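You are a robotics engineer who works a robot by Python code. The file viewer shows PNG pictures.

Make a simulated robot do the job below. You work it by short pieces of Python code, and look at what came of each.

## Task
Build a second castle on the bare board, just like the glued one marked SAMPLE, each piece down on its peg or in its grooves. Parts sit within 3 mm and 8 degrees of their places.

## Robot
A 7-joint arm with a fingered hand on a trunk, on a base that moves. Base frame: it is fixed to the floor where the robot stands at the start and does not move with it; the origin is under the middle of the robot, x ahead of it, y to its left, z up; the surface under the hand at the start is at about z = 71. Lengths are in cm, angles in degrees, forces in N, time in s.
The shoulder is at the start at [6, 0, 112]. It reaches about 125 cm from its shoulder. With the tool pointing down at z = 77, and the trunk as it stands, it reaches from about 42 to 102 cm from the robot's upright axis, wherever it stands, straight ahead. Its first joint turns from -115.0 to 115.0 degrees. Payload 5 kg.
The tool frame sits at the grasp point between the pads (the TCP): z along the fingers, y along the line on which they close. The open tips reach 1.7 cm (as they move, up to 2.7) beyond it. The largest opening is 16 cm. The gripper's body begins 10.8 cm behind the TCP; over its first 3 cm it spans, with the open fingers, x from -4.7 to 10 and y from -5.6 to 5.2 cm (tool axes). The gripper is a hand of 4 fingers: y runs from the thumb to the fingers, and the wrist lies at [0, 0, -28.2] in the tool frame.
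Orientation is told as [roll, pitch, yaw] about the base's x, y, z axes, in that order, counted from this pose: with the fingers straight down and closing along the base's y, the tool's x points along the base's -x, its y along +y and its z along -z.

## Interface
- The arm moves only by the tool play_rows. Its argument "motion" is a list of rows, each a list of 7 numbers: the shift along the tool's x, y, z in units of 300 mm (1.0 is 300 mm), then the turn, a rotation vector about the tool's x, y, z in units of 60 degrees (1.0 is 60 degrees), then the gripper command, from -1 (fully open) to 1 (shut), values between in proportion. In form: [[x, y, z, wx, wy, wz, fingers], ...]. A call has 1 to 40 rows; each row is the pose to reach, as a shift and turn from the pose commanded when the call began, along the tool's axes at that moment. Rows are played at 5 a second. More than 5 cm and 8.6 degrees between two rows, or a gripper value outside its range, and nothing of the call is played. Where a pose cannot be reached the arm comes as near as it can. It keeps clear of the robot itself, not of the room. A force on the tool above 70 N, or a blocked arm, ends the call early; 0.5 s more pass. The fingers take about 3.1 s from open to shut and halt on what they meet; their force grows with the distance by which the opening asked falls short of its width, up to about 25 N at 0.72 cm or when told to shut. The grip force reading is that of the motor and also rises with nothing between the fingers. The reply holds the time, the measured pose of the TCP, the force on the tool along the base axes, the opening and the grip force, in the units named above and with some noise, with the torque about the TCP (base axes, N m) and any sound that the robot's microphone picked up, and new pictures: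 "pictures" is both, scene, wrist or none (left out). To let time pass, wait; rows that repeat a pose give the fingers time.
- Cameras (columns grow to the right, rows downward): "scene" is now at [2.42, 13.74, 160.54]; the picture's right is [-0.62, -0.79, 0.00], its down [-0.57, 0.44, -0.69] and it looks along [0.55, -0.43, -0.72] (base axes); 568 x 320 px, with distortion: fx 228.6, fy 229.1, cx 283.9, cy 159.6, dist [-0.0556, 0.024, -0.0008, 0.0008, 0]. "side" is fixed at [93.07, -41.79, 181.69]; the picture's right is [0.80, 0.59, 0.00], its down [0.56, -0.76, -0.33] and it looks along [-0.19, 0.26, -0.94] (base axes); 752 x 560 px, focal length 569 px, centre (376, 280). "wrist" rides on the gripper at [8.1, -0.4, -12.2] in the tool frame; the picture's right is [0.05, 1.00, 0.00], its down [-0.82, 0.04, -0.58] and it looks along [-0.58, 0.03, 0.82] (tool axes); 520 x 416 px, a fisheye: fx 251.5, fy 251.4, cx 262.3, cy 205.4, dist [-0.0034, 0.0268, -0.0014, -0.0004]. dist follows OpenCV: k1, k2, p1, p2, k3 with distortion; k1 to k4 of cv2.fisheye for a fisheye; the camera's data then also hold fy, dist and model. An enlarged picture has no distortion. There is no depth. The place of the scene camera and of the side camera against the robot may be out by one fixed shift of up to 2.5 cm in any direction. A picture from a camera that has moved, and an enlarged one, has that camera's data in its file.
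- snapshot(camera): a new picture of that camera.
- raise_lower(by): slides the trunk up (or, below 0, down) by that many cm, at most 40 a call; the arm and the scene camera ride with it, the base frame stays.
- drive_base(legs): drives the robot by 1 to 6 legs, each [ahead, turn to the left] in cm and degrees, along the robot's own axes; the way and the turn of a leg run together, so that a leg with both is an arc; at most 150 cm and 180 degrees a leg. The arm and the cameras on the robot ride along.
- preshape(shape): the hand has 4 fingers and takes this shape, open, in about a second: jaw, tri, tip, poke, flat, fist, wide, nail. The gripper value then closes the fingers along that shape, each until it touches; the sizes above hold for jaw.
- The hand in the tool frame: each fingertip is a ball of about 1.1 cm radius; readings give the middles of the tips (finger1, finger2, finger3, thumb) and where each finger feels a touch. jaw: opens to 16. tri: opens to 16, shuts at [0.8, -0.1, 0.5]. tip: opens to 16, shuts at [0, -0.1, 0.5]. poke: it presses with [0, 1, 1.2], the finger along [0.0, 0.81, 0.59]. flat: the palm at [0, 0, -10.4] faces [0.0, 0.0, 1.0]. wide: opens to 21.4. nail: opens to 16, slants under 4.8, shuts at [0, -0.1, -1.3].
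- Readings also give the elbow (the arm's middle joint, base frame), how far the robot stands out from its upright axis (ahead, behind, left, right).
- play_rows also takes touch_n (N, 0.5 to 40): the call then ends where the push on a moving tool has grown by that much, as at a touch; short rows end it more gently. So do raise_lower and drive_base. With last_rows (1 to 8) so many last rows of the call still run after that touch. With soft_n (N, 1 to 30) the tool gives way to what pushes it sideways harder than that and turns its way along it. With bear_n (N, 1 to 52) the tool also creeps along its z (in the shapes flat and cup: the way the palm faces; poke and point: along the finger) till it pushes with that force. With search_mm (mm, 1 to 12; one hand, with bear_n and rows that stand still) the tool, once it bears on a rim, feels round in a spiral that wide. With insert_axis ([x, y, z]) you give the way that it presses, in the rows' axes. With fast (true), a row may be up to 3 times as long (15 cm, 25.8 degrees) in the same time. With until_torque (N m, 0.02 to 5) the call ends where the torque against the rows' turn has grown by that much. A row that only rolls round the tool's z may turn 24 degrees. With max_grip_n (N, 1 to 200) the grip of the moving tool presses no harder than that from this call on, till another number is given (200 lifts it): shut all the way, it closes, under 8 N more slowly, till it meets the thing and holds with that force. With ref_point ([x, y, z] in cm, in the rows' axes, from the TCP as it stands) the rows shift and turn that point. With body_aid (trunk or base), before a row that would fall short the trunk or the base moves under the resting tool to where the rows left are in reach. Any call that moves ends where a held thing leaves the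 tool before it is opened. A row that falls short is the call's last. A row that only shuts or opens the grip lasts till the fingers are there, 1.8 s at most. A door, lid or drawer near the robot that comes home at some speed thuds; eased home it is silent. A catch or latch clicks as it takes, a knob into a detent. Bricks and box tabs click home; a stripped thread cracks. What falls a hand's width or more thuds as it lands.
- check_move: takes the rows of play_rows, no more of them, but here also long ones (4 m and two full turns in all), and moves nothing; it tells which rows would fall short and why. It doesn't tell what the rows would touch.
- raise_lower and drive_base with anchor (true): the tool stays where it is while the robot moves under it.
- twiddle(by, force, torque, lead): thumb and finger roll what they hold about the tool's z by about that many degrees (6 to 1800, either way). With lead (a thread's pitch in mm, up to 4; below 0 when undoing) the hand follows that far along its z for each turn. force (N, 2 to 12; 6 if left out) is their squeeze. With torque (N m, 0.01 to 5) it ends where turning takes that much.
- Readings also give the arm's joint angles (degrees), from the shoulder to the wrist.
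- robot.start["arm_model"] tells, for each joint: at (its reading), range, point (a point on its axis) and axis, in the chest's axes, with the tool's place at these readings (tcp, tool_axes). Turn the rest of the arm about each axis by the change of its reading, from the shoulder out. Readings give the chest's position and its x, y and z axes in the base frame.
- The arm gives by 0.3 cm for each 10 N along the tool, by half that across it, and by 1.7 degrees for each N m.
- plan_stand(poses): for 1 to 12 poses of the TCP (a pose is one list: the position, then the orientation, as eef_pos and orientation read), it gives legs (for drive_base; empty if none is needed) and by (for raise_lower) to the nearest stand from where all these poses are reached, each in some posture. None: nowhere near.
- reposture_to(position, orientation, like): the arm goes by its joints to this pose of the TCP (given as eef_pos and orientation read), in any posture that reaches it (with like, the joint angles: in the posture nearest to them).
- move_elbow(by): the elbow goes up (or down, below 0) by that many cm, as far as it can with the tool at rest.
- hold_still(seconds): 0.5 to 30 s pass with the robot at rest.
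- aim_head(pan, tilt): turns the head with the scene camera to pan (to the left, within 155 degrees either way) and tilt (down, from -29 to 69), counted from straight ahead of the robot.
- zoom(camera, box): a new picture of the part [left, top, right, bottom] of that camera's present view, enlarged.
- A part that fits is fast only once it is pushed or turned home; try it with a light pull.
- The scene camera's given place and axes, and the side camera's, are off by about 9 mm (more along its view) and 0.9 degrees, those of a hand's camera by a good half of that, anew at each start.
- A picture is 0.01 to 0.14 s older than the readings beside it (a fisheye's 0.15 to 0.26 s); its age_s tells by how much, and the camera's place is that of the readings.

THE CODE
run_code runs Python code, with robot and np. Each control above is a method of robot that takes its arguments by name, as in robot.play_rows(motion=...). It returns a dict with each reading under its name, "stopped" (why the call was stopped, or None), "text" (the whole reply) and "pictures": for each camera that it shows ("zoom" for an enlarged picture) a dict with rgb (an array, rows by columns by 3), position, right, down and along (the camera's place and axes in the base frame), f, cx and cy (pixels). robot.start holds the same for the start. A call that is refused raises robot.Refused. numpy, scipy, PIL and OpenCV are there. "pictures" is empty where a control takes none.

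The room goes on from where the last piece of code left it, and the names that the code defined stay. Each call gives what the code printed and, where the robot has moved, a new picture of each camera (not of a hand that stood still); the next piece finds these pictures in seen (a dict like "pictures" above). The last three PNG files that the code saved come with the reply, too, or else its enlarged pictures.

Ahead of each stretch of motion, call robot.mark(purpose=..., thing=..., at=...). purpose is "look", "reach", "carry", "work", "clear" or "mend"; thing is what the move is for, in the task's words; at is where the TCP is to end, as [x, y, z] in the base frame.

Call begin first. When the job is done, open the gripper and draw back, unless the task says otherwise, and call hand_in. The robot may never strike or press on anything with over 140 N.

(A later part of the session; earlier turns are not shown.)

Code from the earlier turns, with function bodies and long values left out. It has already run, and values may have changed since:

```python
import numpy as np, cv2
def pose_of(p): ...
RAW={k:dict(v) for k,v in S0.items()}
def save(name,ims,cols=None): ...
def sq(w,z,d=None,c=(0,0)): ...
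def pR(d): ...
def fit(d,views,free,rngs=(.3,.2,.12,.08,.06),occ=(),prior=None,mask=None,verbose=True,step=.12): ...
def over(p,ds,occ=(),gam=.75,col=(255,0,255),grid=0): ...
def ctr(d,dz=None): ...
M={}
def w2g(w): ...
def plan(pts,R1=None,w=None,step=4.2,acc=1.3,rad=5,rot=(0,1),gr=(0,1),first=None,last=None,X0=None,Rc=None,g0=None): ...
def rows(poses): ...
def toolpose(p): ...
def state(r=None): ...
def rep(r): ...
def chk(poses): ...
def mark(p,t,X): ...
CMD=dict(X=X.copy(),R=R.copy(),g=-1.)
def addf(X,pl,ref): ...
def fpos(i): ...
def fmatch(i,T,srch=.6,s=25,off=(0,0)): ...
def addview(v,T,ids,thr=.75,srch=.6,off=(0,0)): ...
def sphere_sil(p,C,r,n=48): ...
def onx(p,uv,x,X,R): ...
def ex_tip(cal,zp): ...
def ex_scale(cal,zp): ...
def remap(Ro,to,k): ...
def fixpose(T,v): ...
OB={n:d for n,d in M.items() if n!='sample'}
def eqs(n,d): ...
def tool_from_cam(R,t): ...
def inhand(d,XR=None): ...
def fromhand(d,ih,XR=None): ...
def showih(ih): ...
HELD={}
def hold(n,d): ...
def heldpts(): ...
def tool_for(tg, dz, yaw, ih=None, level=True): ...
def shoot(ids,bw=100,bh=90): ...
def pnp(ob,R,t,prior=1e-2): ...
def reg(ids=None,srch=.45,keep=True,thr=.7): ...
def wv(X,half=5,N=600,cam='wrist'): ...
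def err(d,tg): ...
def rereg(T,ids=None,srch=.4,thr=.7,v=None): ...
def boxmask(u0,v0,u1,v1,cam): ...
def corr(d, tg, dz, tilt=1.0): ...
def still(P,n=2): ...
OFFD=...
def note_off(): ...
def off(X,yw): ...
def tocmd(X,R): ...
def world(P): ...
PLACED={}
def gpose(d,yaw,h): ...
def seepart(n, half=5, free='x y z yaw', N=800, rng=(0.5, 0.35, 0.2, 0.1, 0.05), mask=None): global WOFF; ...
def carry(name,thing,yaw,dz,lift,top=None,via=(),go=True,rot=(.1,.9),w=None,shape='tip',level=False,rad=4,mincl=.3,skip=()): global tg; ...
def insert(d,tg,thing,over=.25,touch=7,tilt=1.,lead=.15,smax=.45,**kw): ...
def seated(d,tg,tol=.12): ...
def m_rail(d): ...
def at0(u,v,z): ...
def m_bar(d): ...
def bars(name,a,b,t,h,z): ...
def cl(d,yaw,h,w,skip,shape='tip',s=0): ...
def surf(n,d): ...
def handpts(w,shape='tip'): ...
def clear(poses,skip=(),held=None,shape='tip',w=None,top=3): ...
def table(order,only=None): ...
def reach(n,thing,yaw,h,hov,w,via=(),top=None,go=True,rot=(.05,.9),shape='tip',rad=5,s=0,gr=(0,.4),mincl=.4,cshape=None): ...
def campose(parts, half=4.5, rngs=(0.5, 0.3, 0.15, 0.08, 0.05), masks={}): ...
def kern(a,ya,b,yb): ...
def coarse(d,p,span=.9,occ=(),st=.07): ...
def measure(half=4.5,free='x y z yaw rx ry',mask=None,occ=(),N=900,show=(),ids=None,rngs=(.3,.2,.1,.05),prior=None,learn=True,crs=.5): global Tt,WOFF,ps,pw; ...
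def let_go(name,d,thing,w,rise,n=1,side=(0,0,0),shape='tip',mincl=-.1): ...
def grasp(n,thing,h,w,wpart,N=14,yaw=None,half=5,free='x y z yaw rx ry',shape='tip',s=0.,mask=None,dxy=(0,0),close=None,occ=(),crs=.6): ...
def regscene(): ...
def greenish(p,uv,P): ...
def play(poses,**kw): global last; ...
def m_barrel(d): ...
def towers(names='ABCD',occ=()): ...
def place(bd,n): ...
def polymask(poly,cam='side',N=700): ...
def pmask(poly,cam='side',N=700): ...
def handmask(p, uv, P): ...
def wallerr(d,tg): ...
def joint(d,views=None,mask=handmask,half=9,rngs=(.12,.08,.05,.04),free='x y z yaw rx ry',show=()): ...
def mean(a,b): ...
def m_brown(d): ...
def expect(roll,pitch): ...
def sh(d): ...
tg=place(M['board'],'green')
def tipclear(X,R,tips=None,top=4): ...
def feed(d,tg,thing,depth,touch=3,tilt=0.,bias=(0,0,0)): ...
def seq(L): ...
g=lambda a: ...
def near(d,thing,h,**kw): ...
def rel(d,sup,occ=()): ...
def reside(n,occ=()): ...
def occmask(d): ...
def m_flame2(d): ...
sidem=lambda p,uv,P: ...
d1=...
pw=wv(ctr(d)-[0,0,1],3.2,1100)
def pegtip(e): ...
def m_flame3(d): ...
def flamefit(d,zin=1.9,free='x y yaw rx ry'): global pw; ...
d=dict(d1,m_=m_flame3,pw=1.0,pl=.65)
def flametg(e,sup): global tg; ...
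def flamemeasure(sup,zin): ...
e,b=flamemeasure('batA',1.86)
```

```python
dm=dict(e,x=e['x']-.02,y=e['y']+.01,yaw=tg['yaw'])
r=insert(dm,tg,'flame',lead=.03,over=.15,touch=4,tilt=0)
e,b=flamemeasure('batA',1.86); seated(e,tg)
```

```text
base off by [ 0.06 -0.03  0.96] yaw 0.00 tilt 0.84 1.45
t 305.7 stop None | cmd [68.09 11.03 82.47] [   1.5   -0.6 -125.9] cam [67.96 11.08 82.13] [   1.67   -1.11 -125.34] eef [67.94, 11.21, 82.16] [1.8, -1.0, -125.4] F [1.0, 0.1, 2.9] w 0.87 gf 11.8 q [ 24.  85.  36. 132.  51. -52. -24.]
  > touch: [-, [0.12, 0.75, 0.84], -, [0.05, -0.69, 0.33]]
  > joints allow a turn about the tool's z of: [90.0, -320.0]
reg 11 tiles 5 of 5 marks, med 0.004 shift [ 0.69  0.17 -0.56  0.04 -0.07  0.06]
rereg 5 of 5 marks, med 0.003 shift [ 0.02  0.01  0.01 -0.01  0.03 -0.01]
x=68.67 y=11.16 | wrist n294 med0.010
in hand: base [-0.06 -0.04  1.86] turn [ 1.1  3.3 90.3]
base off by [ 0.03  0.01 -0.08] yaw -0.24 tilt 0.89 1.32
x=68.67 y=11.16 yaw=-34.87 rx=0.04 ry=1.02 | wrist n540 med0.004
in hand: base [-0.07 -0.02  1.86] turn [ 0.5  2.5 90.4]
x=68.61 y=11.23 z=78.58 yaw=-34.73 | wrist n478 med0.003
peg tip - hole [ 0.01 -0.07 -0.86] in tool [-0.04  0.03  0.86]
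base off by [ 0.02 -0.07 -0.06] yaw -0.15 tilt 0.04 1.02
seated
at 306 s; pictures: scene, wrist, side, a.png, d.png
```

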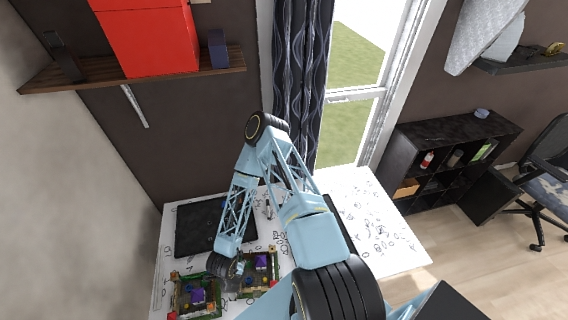

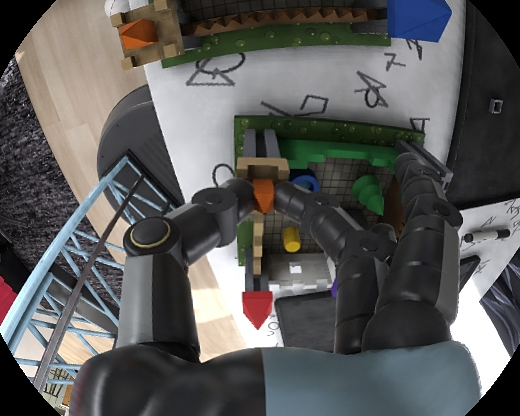

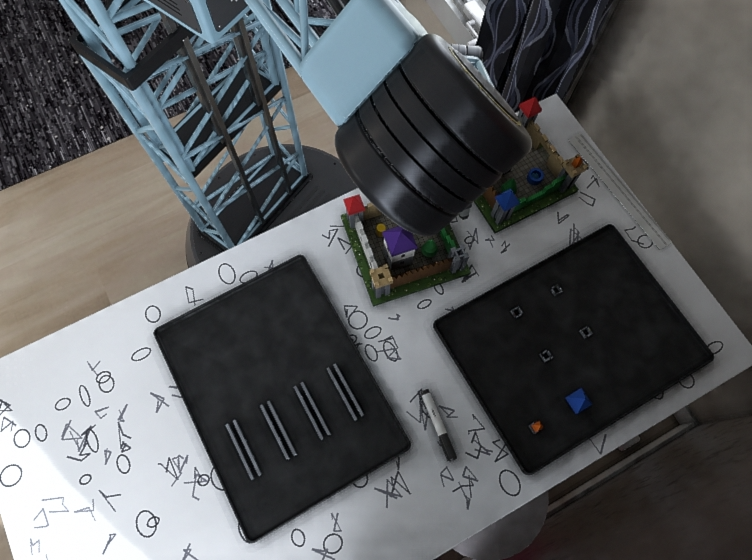

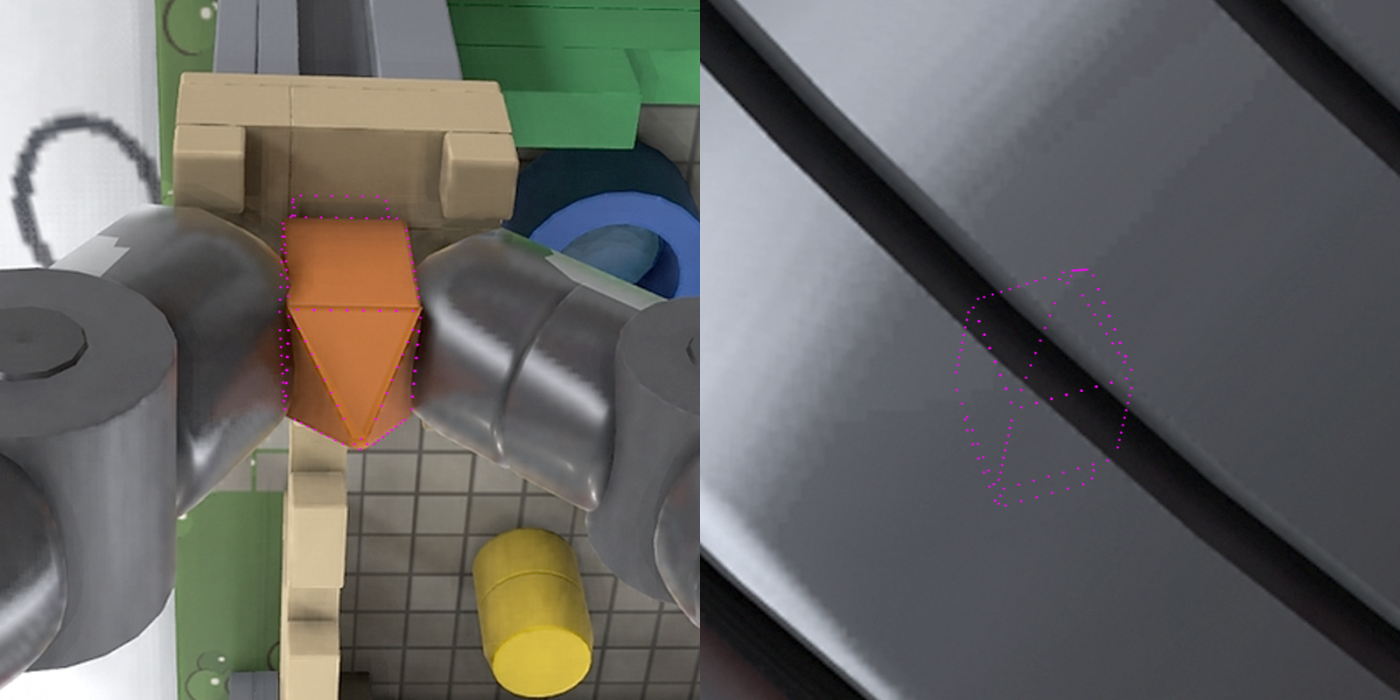

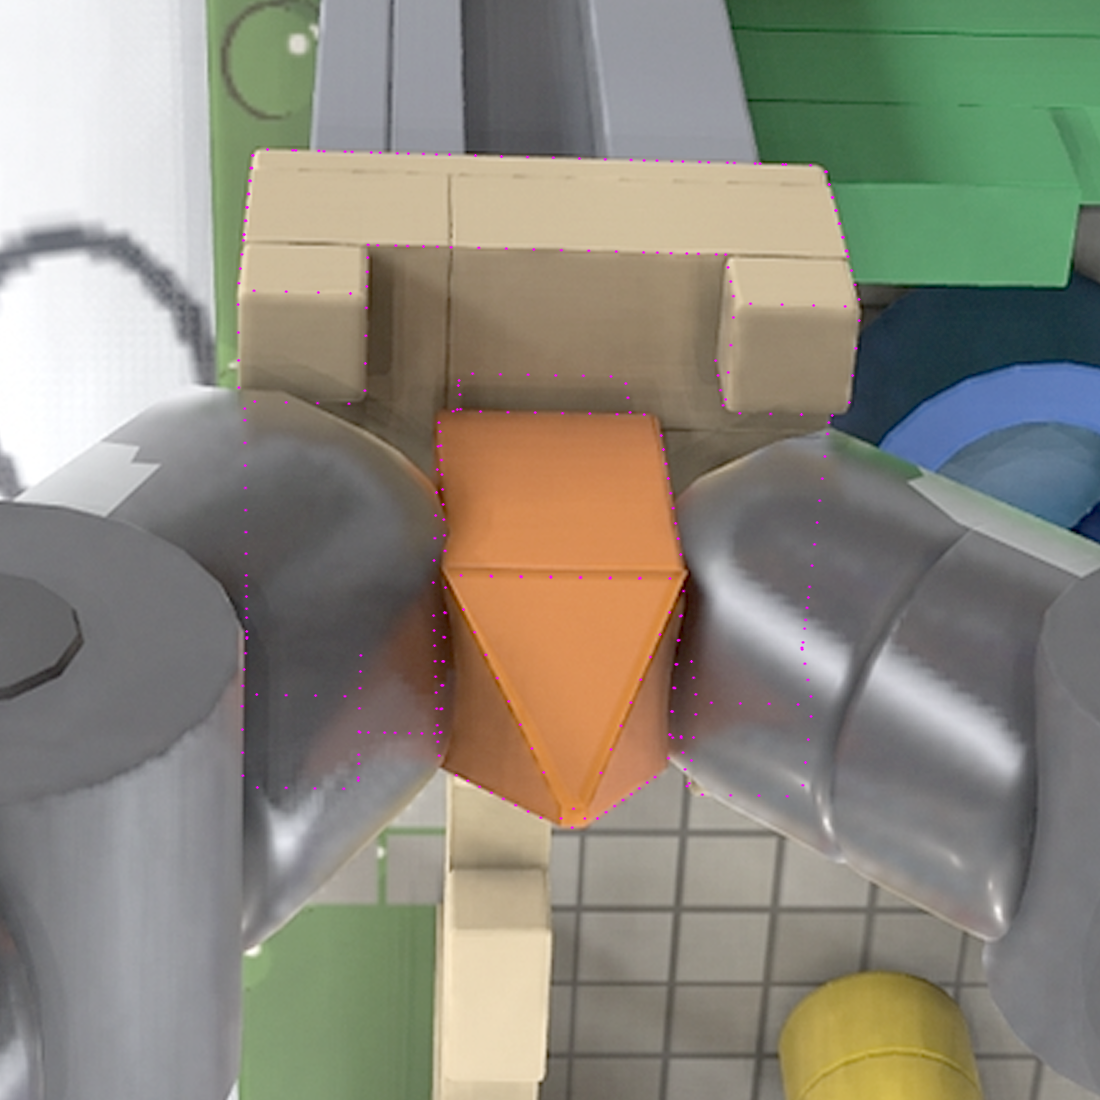

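```python
def let_go2(name,d,thing,w,rise,ease=.1):
    OB[name]=dict(d); PLACED[name]=dict(d); X0=CMD['X']+[0,0,ease]
    P=[(X0,CMD['R'],w2g(w))]+plan([X0+[0,0,rise]],X0=X0,g0=w2g(w),acc=1.6,first=.7,last=2.0)
    print('clear',clear(world(P[1:])),chk(P)); HELD.clear(); mark('clear',thing,P[-1][0]); return play(P)
OB['batA']=PLACED['batA']=dict(OB['batA'],x=68.59,y=11.17)
r=let_go2('fA',dict(e,m_=m_flame2,x=68.6,y=11.17,z=OB['batA']['z']+OB['batA']['e'],rx=0,ry=0,zc=0),'flame',2.6,3.6)
r=reach('f1','flame',-113.4,1.45,3.4,2.9,via=[CMD['X']+[2.5,-1,1.2],[88,0,86.5]],top=82.5,gr=(.25,.8),rot=(.12,.88),rad=4)
if r:
    im,e=seepart('f1',half=3.5,free='x y z yaw',N=900,mask=handmask); save('a',[im])
```

```text
clear [('fA', 0.67), ('batA', 0.77), ('A', 2.28)] every row is in reach
t 307.0 stop None | cmd [68.09 11.03 86.17] [   1.5   -0.6 -125.9] cam [67.96 11.27 85.8 ] [   1.61   -1.13 -125.27] eef [67.88, 11.28, 85.86] [1.8, -1.0, -125.4] F [-0.5, -0.9, -0.4] w 2.58 gf 0.0 q [ 25.  81.  39. 136.  55. -51. -25.]
  > joints allow a turn about the tool's z of: [110.0, -320.0]
18 every row is in reach [('fA', 1.53), ('f1', 1.88), ('tray', 4.39)] at grasp [('hold_f1', 0.98), ('tray', 1.0), ('rimF2_0', 2.09)]
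t 310.7 stop None | cmd [111.08 -15.4   77.83] [   0.     0.  -113.4] cam [111.32 -14.87  77.71] [  -0.17   -0.58 -112.81] eef [111.22, -14.87, 77.45] [-0.1, -0.6, -112.9] F [0.1, -0.2, 0.0] w 2.79 gf 0.0 q [  34.   93.   43.   65.  111.  -47. -133.]
  > mean force: [0.2, -0.73, -0.07]
  > joints allow a turn about the tool's z of: [330.0, -40.0]
x=111.95 y=-15.29 z=71.95 yaw=-22.18 | wrist n69 med0.010
shift [-0.09 -0.08 -0.26] yaw -1.18
offset [ 0.77 -0.08 -1.1 ] turn [-0.47  0.39  0.59]
at 311 s; pictures: scene, wrist, side, a.png
```

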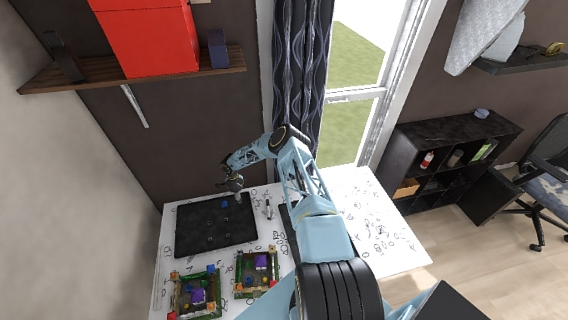

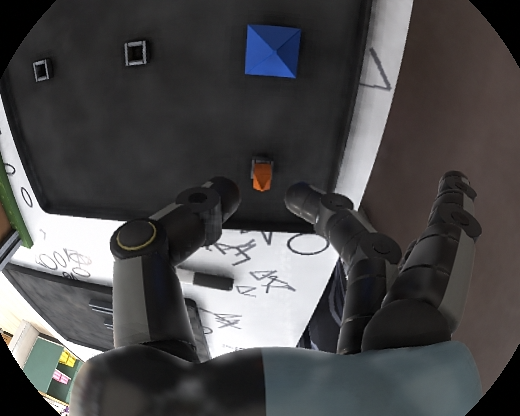

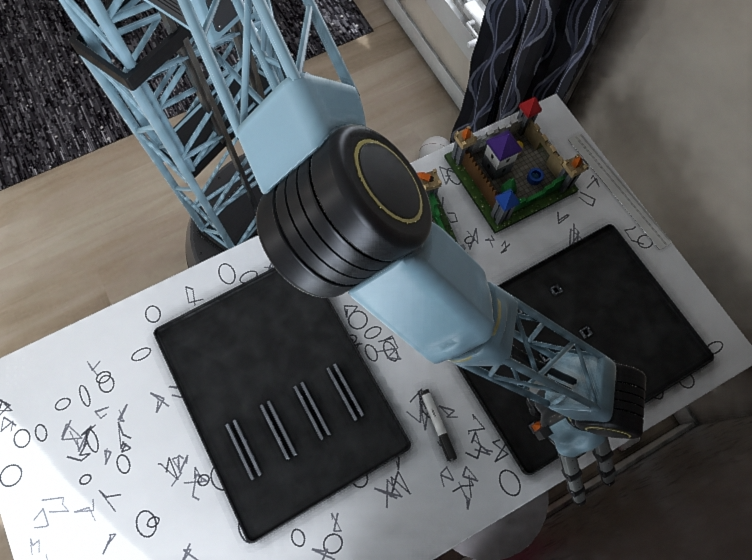

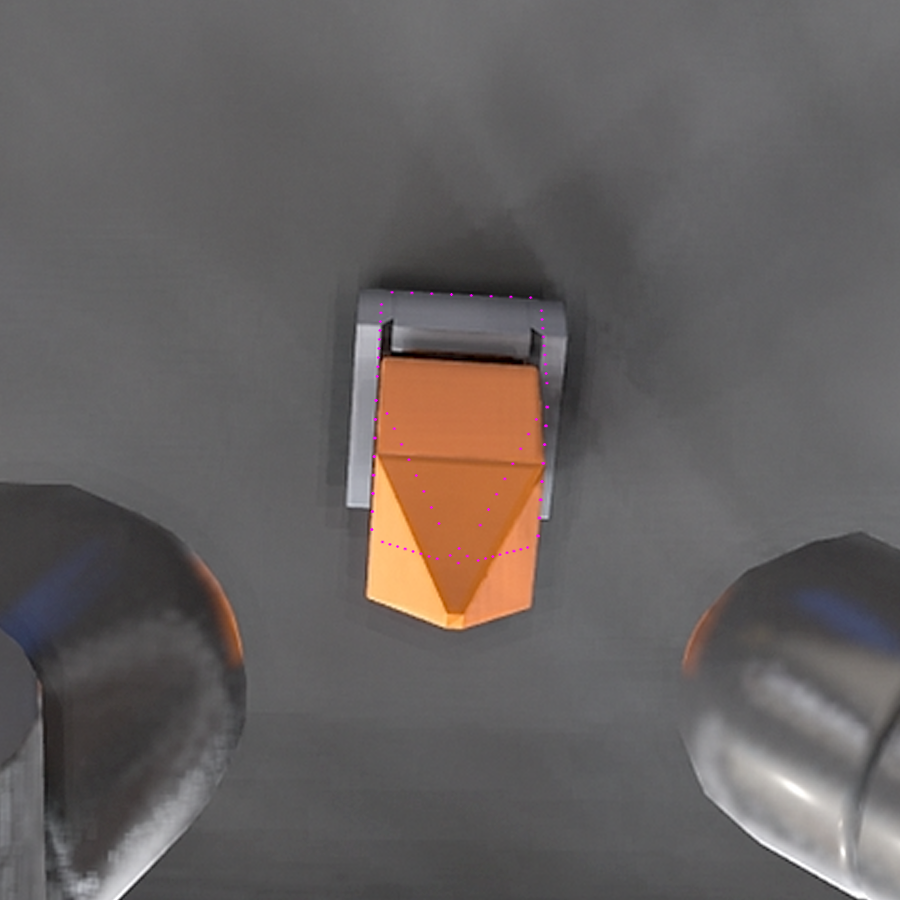

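```python
OFFD.pop(); raw=RAW['wrist']; raw.pop('R',None); raw.pop('t',None)
R_,t_=pose_of(raw); Xr,_=tool_from_cam(R_,t_); raw['R'],raw['t']=R_,t_+(CMD['X']+[1.0,.5,-.9])-Xr
V=campose({n:M[n] for n in ['blue','f1']},half=4,rngs=(.3,.2,.1,.06,.04),masks={n:handmask for n in ['blue','f1']}); note_off()
save('a',[over(V[n],M[n]) for n in V])
```

```text
campose {'blue': 0.001, 'f1': 0.004} moved [ 0.01  0.02 -0.02] [0.08 0.02 0.08]
offset [ 1.02  0.53 -0.93] turn [-0.39  0.41  0.67]
at 311 s; pictures: a.png
```

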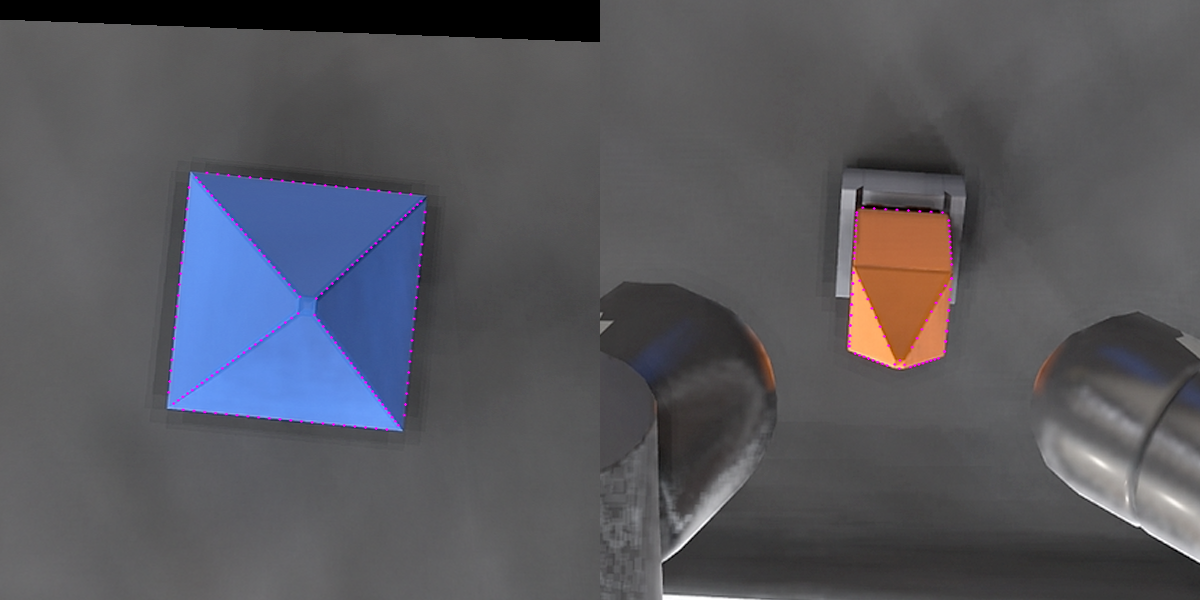

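```python
im=grasp('f1','flame',1.46,2.4,1.28,N=12,half=3,mask=handmask,crs=.2,dxy=(0,-.05))
d=dict(HELD['d'],m_=m_flame2); e=flamefit(d,1.9); save('a',[im,cv2.resize(over(pw,e),(800,800))])
HELD.update(d=dict(e,m_=m_flame3,pw=1.01,pl=.69,peg=.85,pegw=1.0),ih=inhand(e))
expect(.5,3.0)
carry('fC','flame',-124,1.45,8,top=86.5,level=True,go=False,w=1.28,rot=(.15,.9),rad=3.5,skip=['hold_f1'])
```

```text
way down [('f1', 0.51), ('hold_f1', 0.76), ('tray', 1.01)]
t 313.8 stop None | cmd [110.88 -15.93  74.53] [   0.    0. -114.] cam [111.01 -15.46  74.4 ] [  -0.09   -0.57 -113.34] eef [110.77, -15.33, 74.31] [0.0, -0.5, -113.3] F [1.4, 0.1, -0.4] w 1.2 gf 11.8 q [  33.   96.   43.   62.  110.  -47. -134.]
  > mean force: [0.14, 0.0, 0.1]
  > touch: [-, [0.05, 0.6, 0.43], -, [0.03, -0.67, 0.34]]
  > joints allow a turn about the tool's z of: [330.0, -40.0]
[[2.93, 11.35, -0.55], [0.0, 1.45, 0.46], [-2.94, 10.95, -0.24], [-0.02, -1.67, 0.28]]
x=111.89 y=-15.39 z=71.79 yaw=-22.70 rx=-0.04 ry=1.01 | wrist n111 med0.005
in hand: base [ 0.01 -0.03  1.81] turn [ 0.1  0.8 90.6]
x=111.87 y=-15.44 yaw=-23.37 rx=0.33 ry=0.72 | wrist n523 med0.004
in hand: base [-0.04 -0.02  1.9 ] turn [ 0.6  0.7 90. ]
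in hand: base [-0.04 -0.08  1.9 ] turn [ 0.5  3.  90. ]
17 every row is in reach [('batC', 0.61), ('C', 1.79), ('purple', 2.78), ('tray', 2.99)] | seated [('batC', 0.33), ('C', 1.67), ('purple', 2.06)]
NOT PLAYED
at 314 s; pictures: scene, wrist, side, a.png
```

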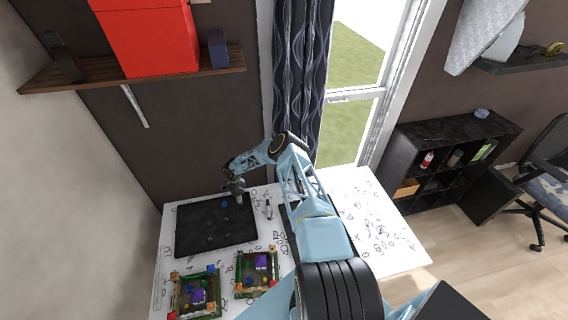

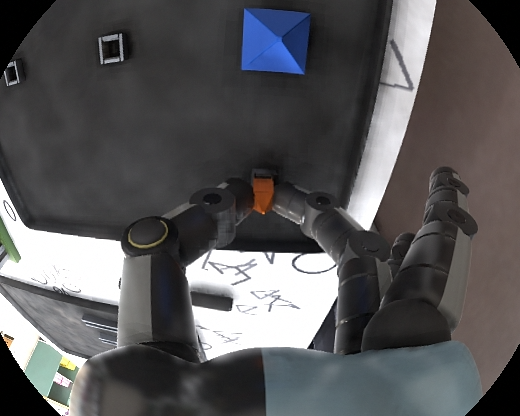

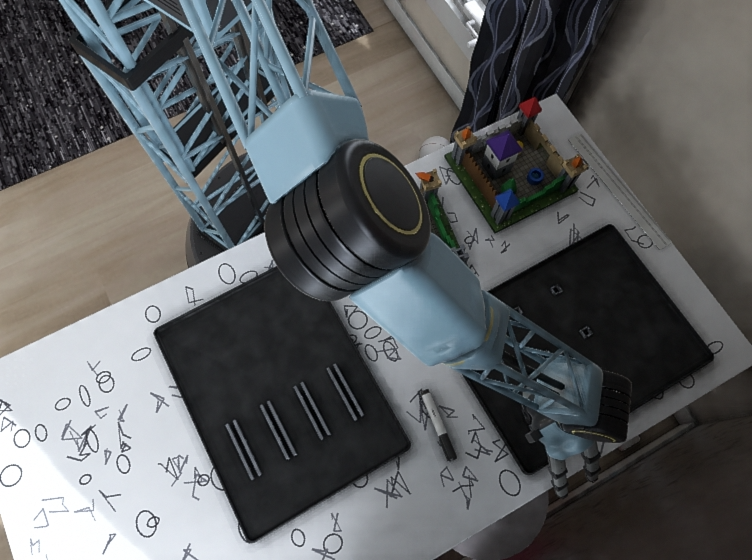

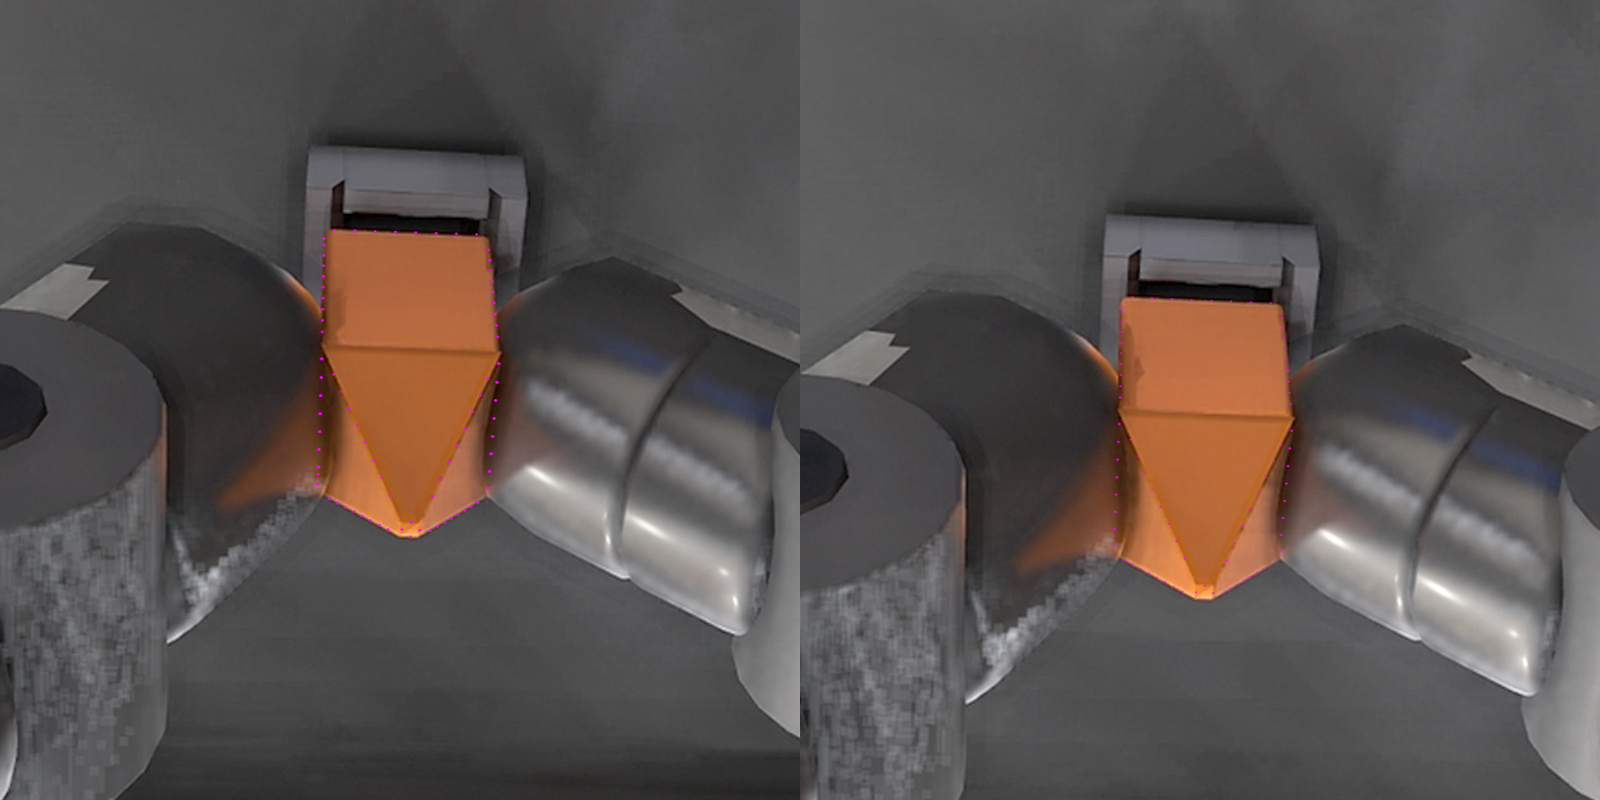

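```python
expect(.5,2.2)
r=carry('fC','flame',-124,1.4,8,top=86.5,level=True,w=1.28,rot=(.15,.9),rad=3.5,skip=['hold_f1'])
if r:
    d=measure(half=3.5,N=800,crs=.25,mask=handmask,free='x y',rngs=(.15,.08))
    e=flamefit(d,1.88); HELD.update(d=e,ih=inhand(e)); b=flametg(e,'batC'); err(e,tg); save('d',[over(pw,[e,b],occ=[e],gam=.6)])
```

```text
in hand: base [-0.04 -0.06  1.9 ] turn [ 0.5  2.2 90. ]
17 every row is in reach [('batC', 0.56), ('C', 1.74), ('purple', 2.77), ('tray', 3.0)] | seated [('batC', 0.31), ('C', 1.63), ('purple', 2.06)]
t 317.3 stop None | cmd [ 72.22 -11.    83.96] [   2.2   -0.5 -124.2] cam [ 72.34 -10.7   83.81] [   2.33   -0.98 -123.35] eef [72.34, -10.79, 83.7] [2.4, -0.9, -123.5] F [0.5, -0.5, 0.0] w 1.2 gf 11.7 q [ 48.  76.  30. 130.  51. -39. -52.]
  > mean force: [0.33, -0.31, -0.34]
  > touch: [-, [0.02, 0.63, 0.52], -, [-0.05, -0.76, 0.36]]
  > joints allow a turn about the tool's z of: [170.0, -290.0]
reg 14 tiles 14 of 14 marks, med 0.008 shift [ 0.66 -0.   -0.67 -0.04 -0.04 -0.01]
rereg 17 of 17 marks, med 0.005 shift [ 0.01 -0.    0.   -0.    0.01 -0.01]
offset [ 0.79  0.29 -0.81] turn [-0.51  0.12  0.81]
x=72.99 y=-10.76 | wrist n362 med0.014
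in hand: base [-0.03 -0.06  1.9 ] turn [ 0.5  2.2 90. ]
base off by [0.03 0.31 1.48] yaw 0.81 tilt -0.51 0.12
x=73.00 y=-10.75 yaw=-32.76 rx=-1.02 ry=-0.49 | wrist n673 med0.006
in hand: base [-0.02 -0.04  1.88] turn [ 0.4  1.4 90.6]
x=72.96 y=-11.12 z=78.57 yaw=-34.20 | wrist n552 med0.004
peg tip - hole [0.06 0.33 0.72] in tool [ 0.3  -0.1  -0.73]
base off by [0.06 0.33 1.52] yaw 1.45 tilt -1.02 -0.49
at 317 s; pictures: scene, wrist, side, a.png, d.png
```

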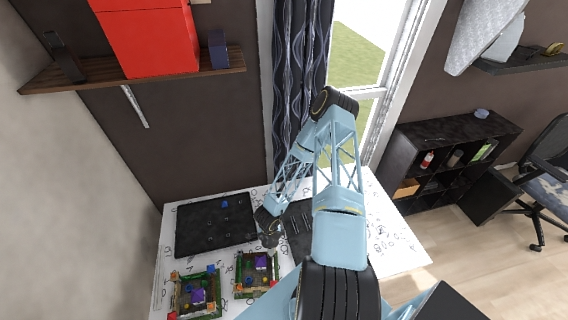

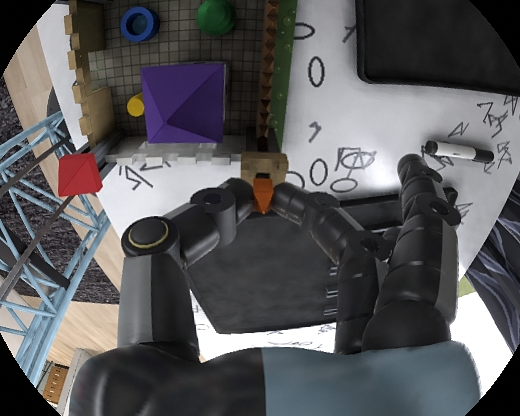

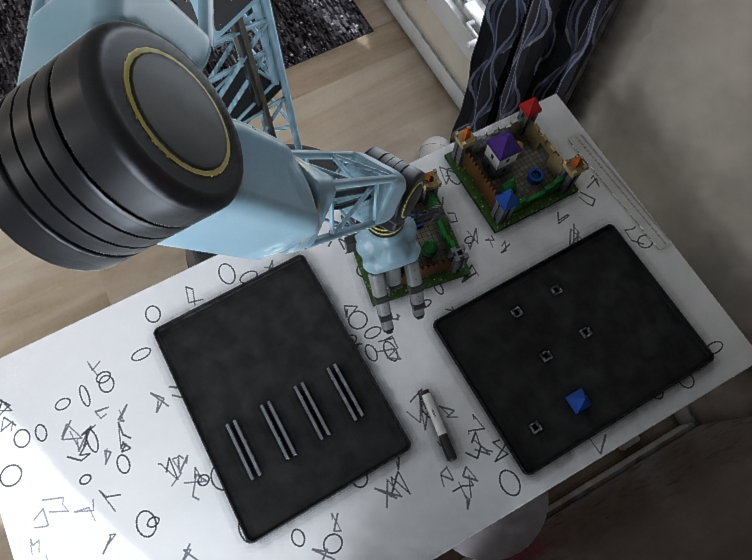

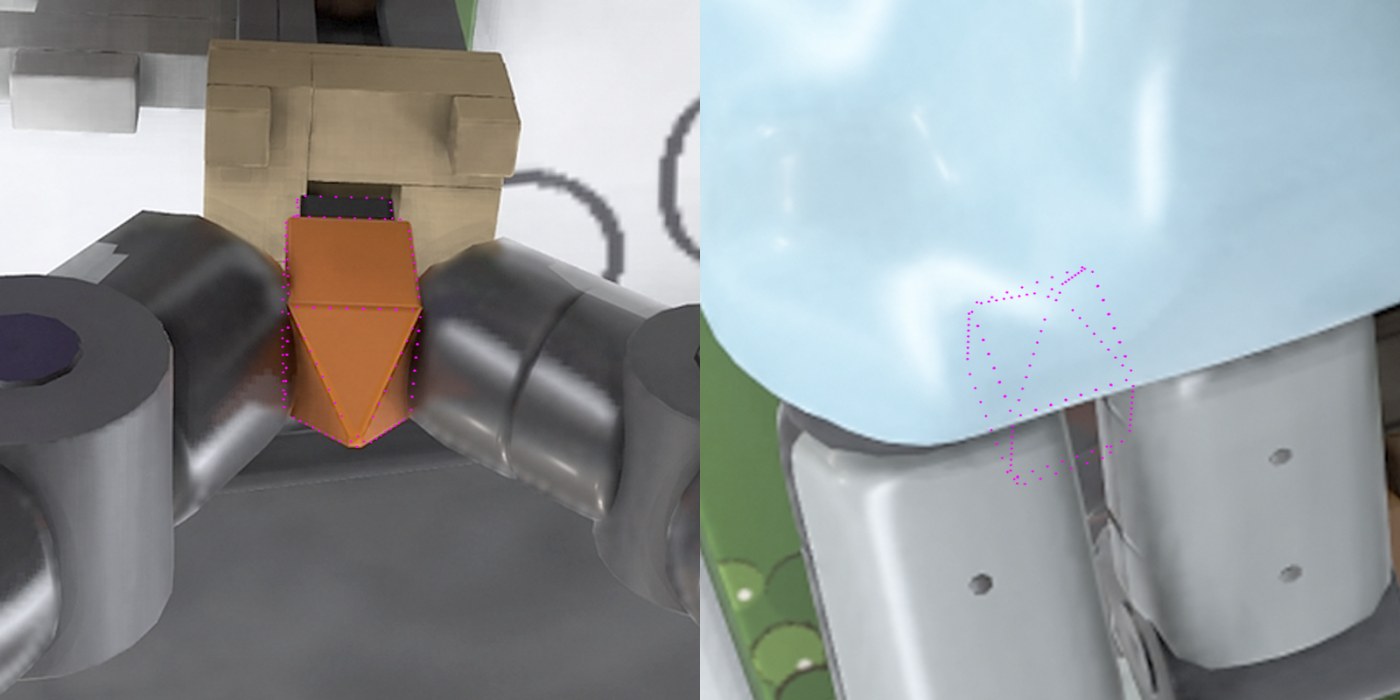

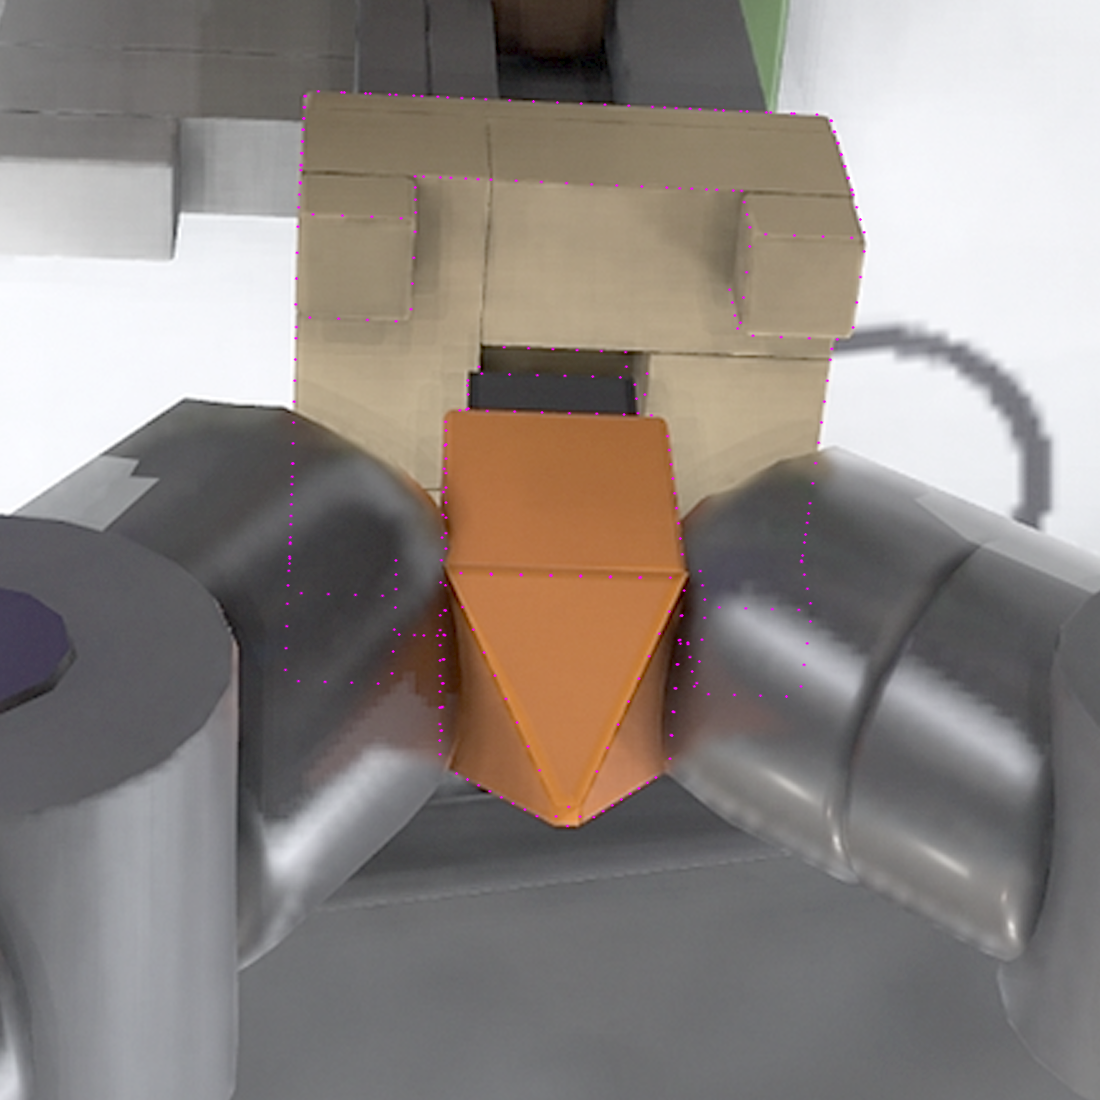

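```python
r=near(dict(e,yaw=e['yaw']-.3),'flame',1.05)
e,b=flamemeasure('batC',1.88)
```

```text
base off by [0.06 0.33 1.52] yaw 1.15 tilt -1.02 -0.49
t 318.2 stop None | cmd [ 72.16 -11.33  83.49] [   2.2   -0.5 -125.3] cam [ 72.36 -11.12  83.39] [   2.38   -0.92 -124.56] eef [72.22, -11.11, 83.26] [2.4, -1.0, -124.5] F [0.4, -0.8, -0.4] w 1.2 gf 12.0 q [ 48.  76.  29. 130.  51. -39. -51.]
  > mean force: [0.39, 0.27, -0.28]
  > touch: [-, [-0.03, 0.68, 0.52], -, [-0.03, -0.64, 0.41]]
  > joints allow a turn about the tool's z of: [160.0, -290.0]
reg 14 tiles 13 of 13 marks, med 0.009 shift [ 0.66  0.04 -0.7  -0.04  0.02  0.04]
rereg 17 of 17 marks, med 0.007 shift [ 0.    0.   -0.   -0.01  0.01  0.  ]
x=73.01 y=-11.14 | wrist n362 med0.010
in hand: base [-0.02 -0.04  1.88] turn [ 0.4  1.4 90.6]
base off by [ 0.07 -0.06  1.06] yaw 0.30 tilt -1.03 -0.48
x=73.01 y=-11.14 yaw=-33.77 rx=-0.95 ry=-0.40 | wrist n679 med0.006
in hand: base [-0.02 -0.04  1.88] turn [ 0.4  1.5 90.7]
x=72.96 y=-11.13 z=78.57 yaw=-34.17 | wrist n579 med0.003
peg tip - hole [ 0.07 -0.05  0.26] in tool [-0.01  0.1  -0.26]
base off by [ 0.07 -0.05  1.06] yaw 0.41 tilt -0.95 -0.40
at 318 s; pictures: scene, wrist, side, a.png, d.png
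```

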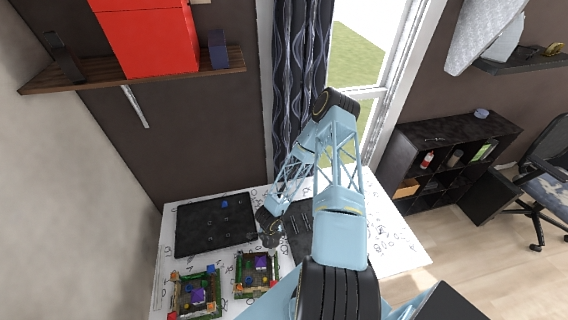

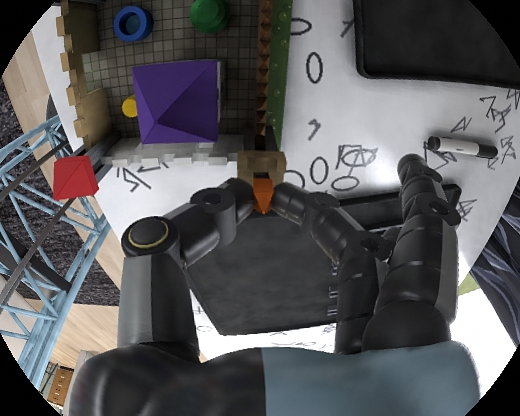

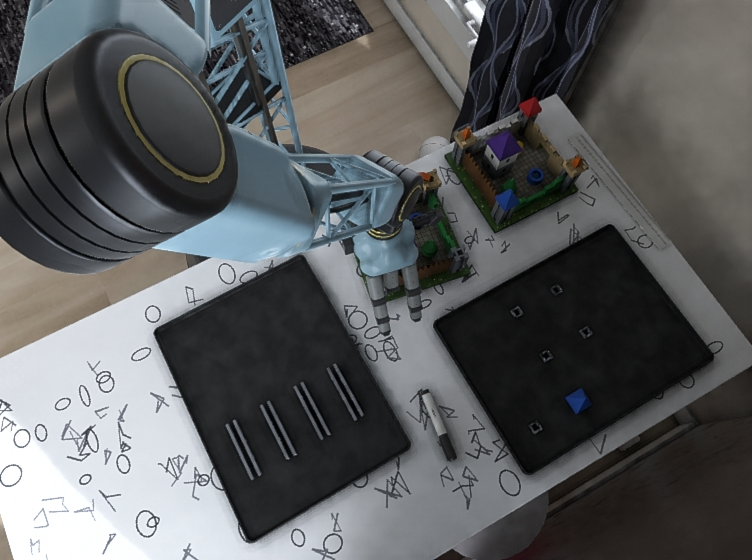

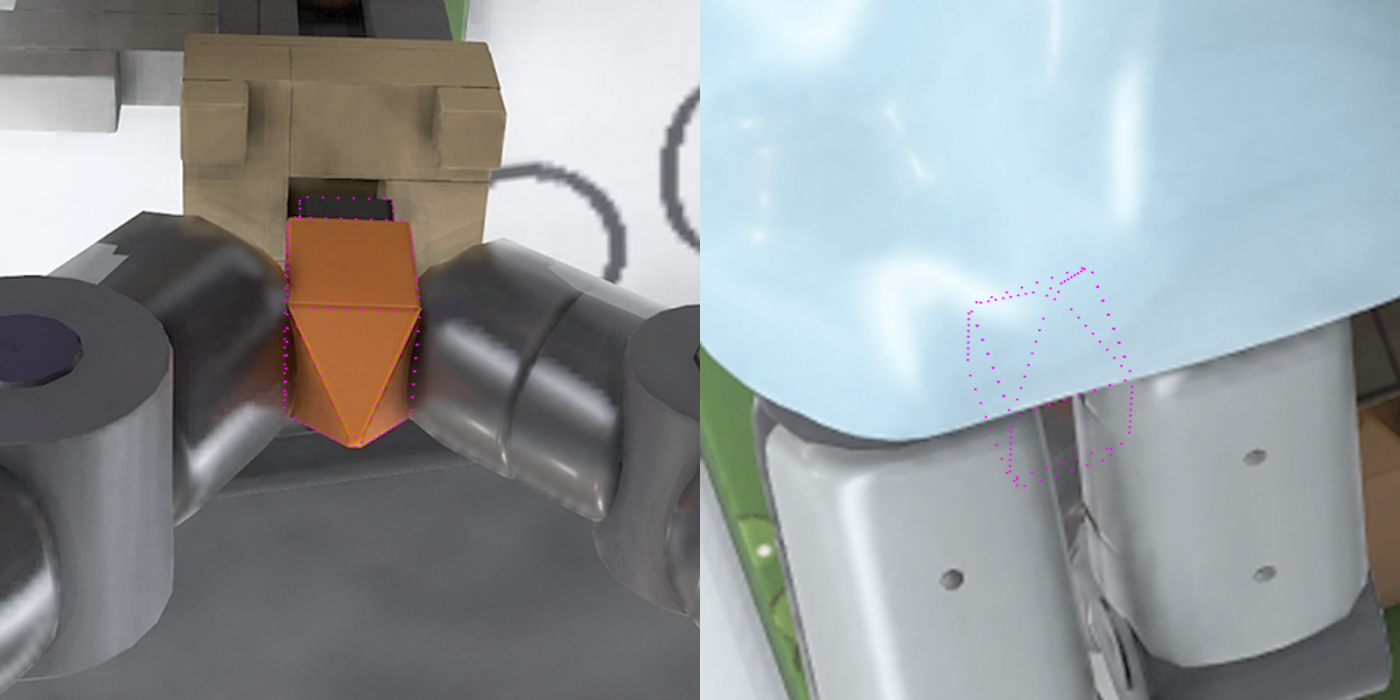

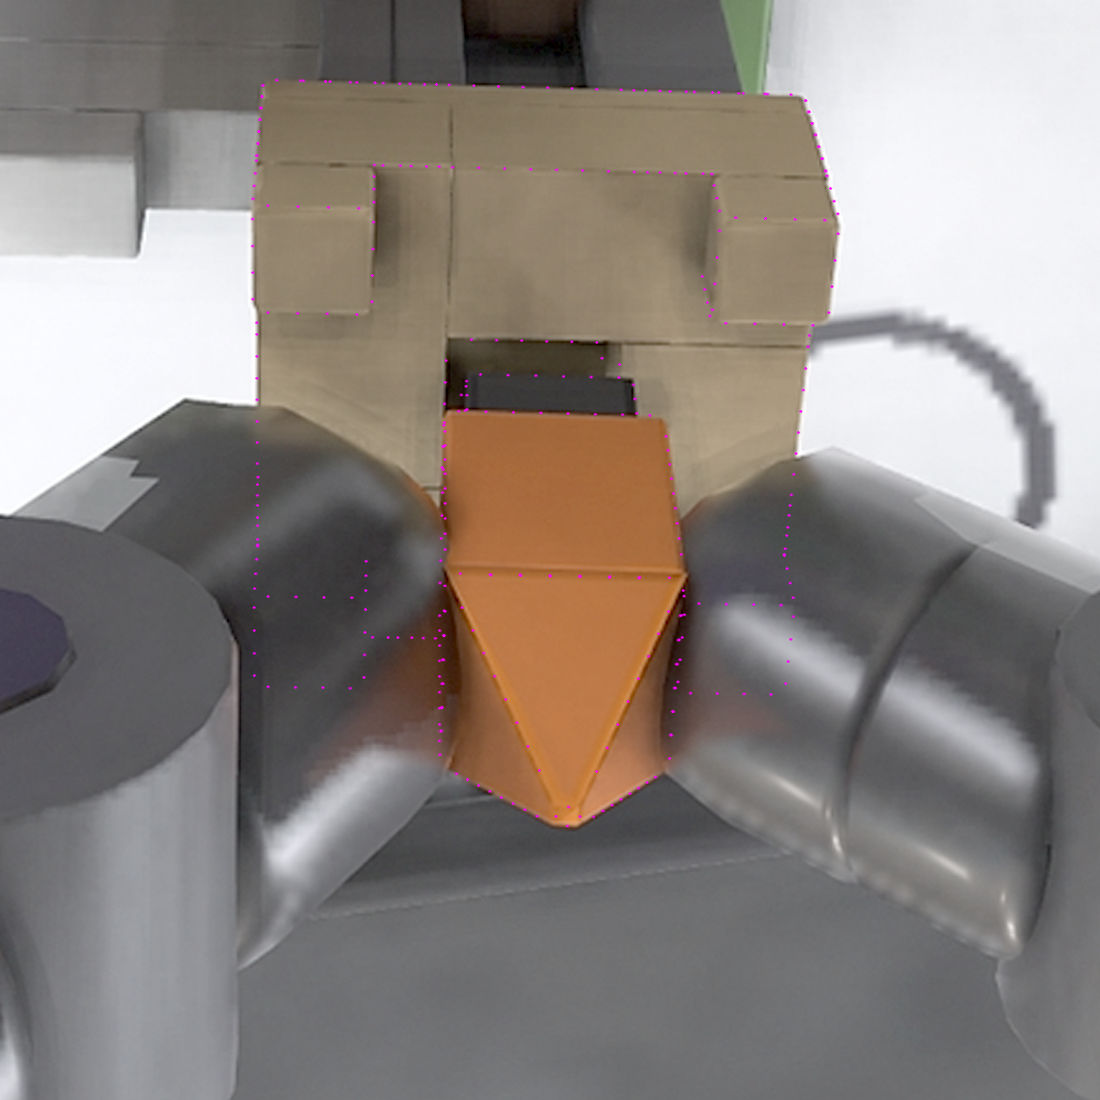

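```python
dm=dict(e,x=e['x']-.01,y=e['y']+.007,yaw=tg['yaw'])
r=insert(dm,tg,'flame',lead=.04,over=.13,touch=4,tilt=0)
e,b=flamemeasure('batC',1.88); seated(e,tg)
```

```text
base off by [ 0.06 -0.04  1.06] yaw 0.00 tilt -0.95 -0.40
t 320.2 stop None | cmd [ 72.1  -11.29  82.3 ] [   2.2   -0.5 -125.3] cam [ 72.09 -11.03  82.12] [   2.29   -1.   -124.53] eef [72.08, -11.03, 82.32] [2.4, -1.0, -124.5] F [-0.3, -0.5, 3.4] w 1.19 gf 11.9 q [ 49.  78.  29. 129.  50. -40. -51.]
  > touch: [-, [0.0, 0.48, 0.5], -, [-0.04, -0.62, 0.38]]
  > joints allow a turn about the tool's z of: [160.0, -290.0]
reg 13 tiles 12 of 12 marks, med 0.005 shift [ 0.83 -0.04 -0.54  0.   -0.1   0.01]
rereg 15 of 15 marks, med 0.005 shift [ 0.    0.01 -0.   -0.02  0.01  0.01]
x=72.93 y=-11.14 | wrist n357 med0.011
in hand: base [-0.04 -0.02  1.88] turn [ 0.4  1.5 90.7]
base off by [-0.01 -0.04 -0.06] yaw 0.41 tilt -0.94 -0.40
x=72.94 y=-11.14 yaw=-33.19 rx=-0.36 ry=-0.51 | wrist n651 med0.006
in hand: base [-0.03 -0.03  1.88] turn [ 1.   1.7 91.3]
x=72.95 y=-11.12 z=78.57 yaw=-34.26 | wrist n498 med0.003
peg tip - hole [ 0.01 -0.03 -0.86] in tool [-0.01 -0.01  0.86]
base off by [ 0.   -0.03 -0.06] yaw 1.07 tilt -0.36 -0.51
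seated
at 320 s; pictures: scene, wrist, side, a.png, d.png
```

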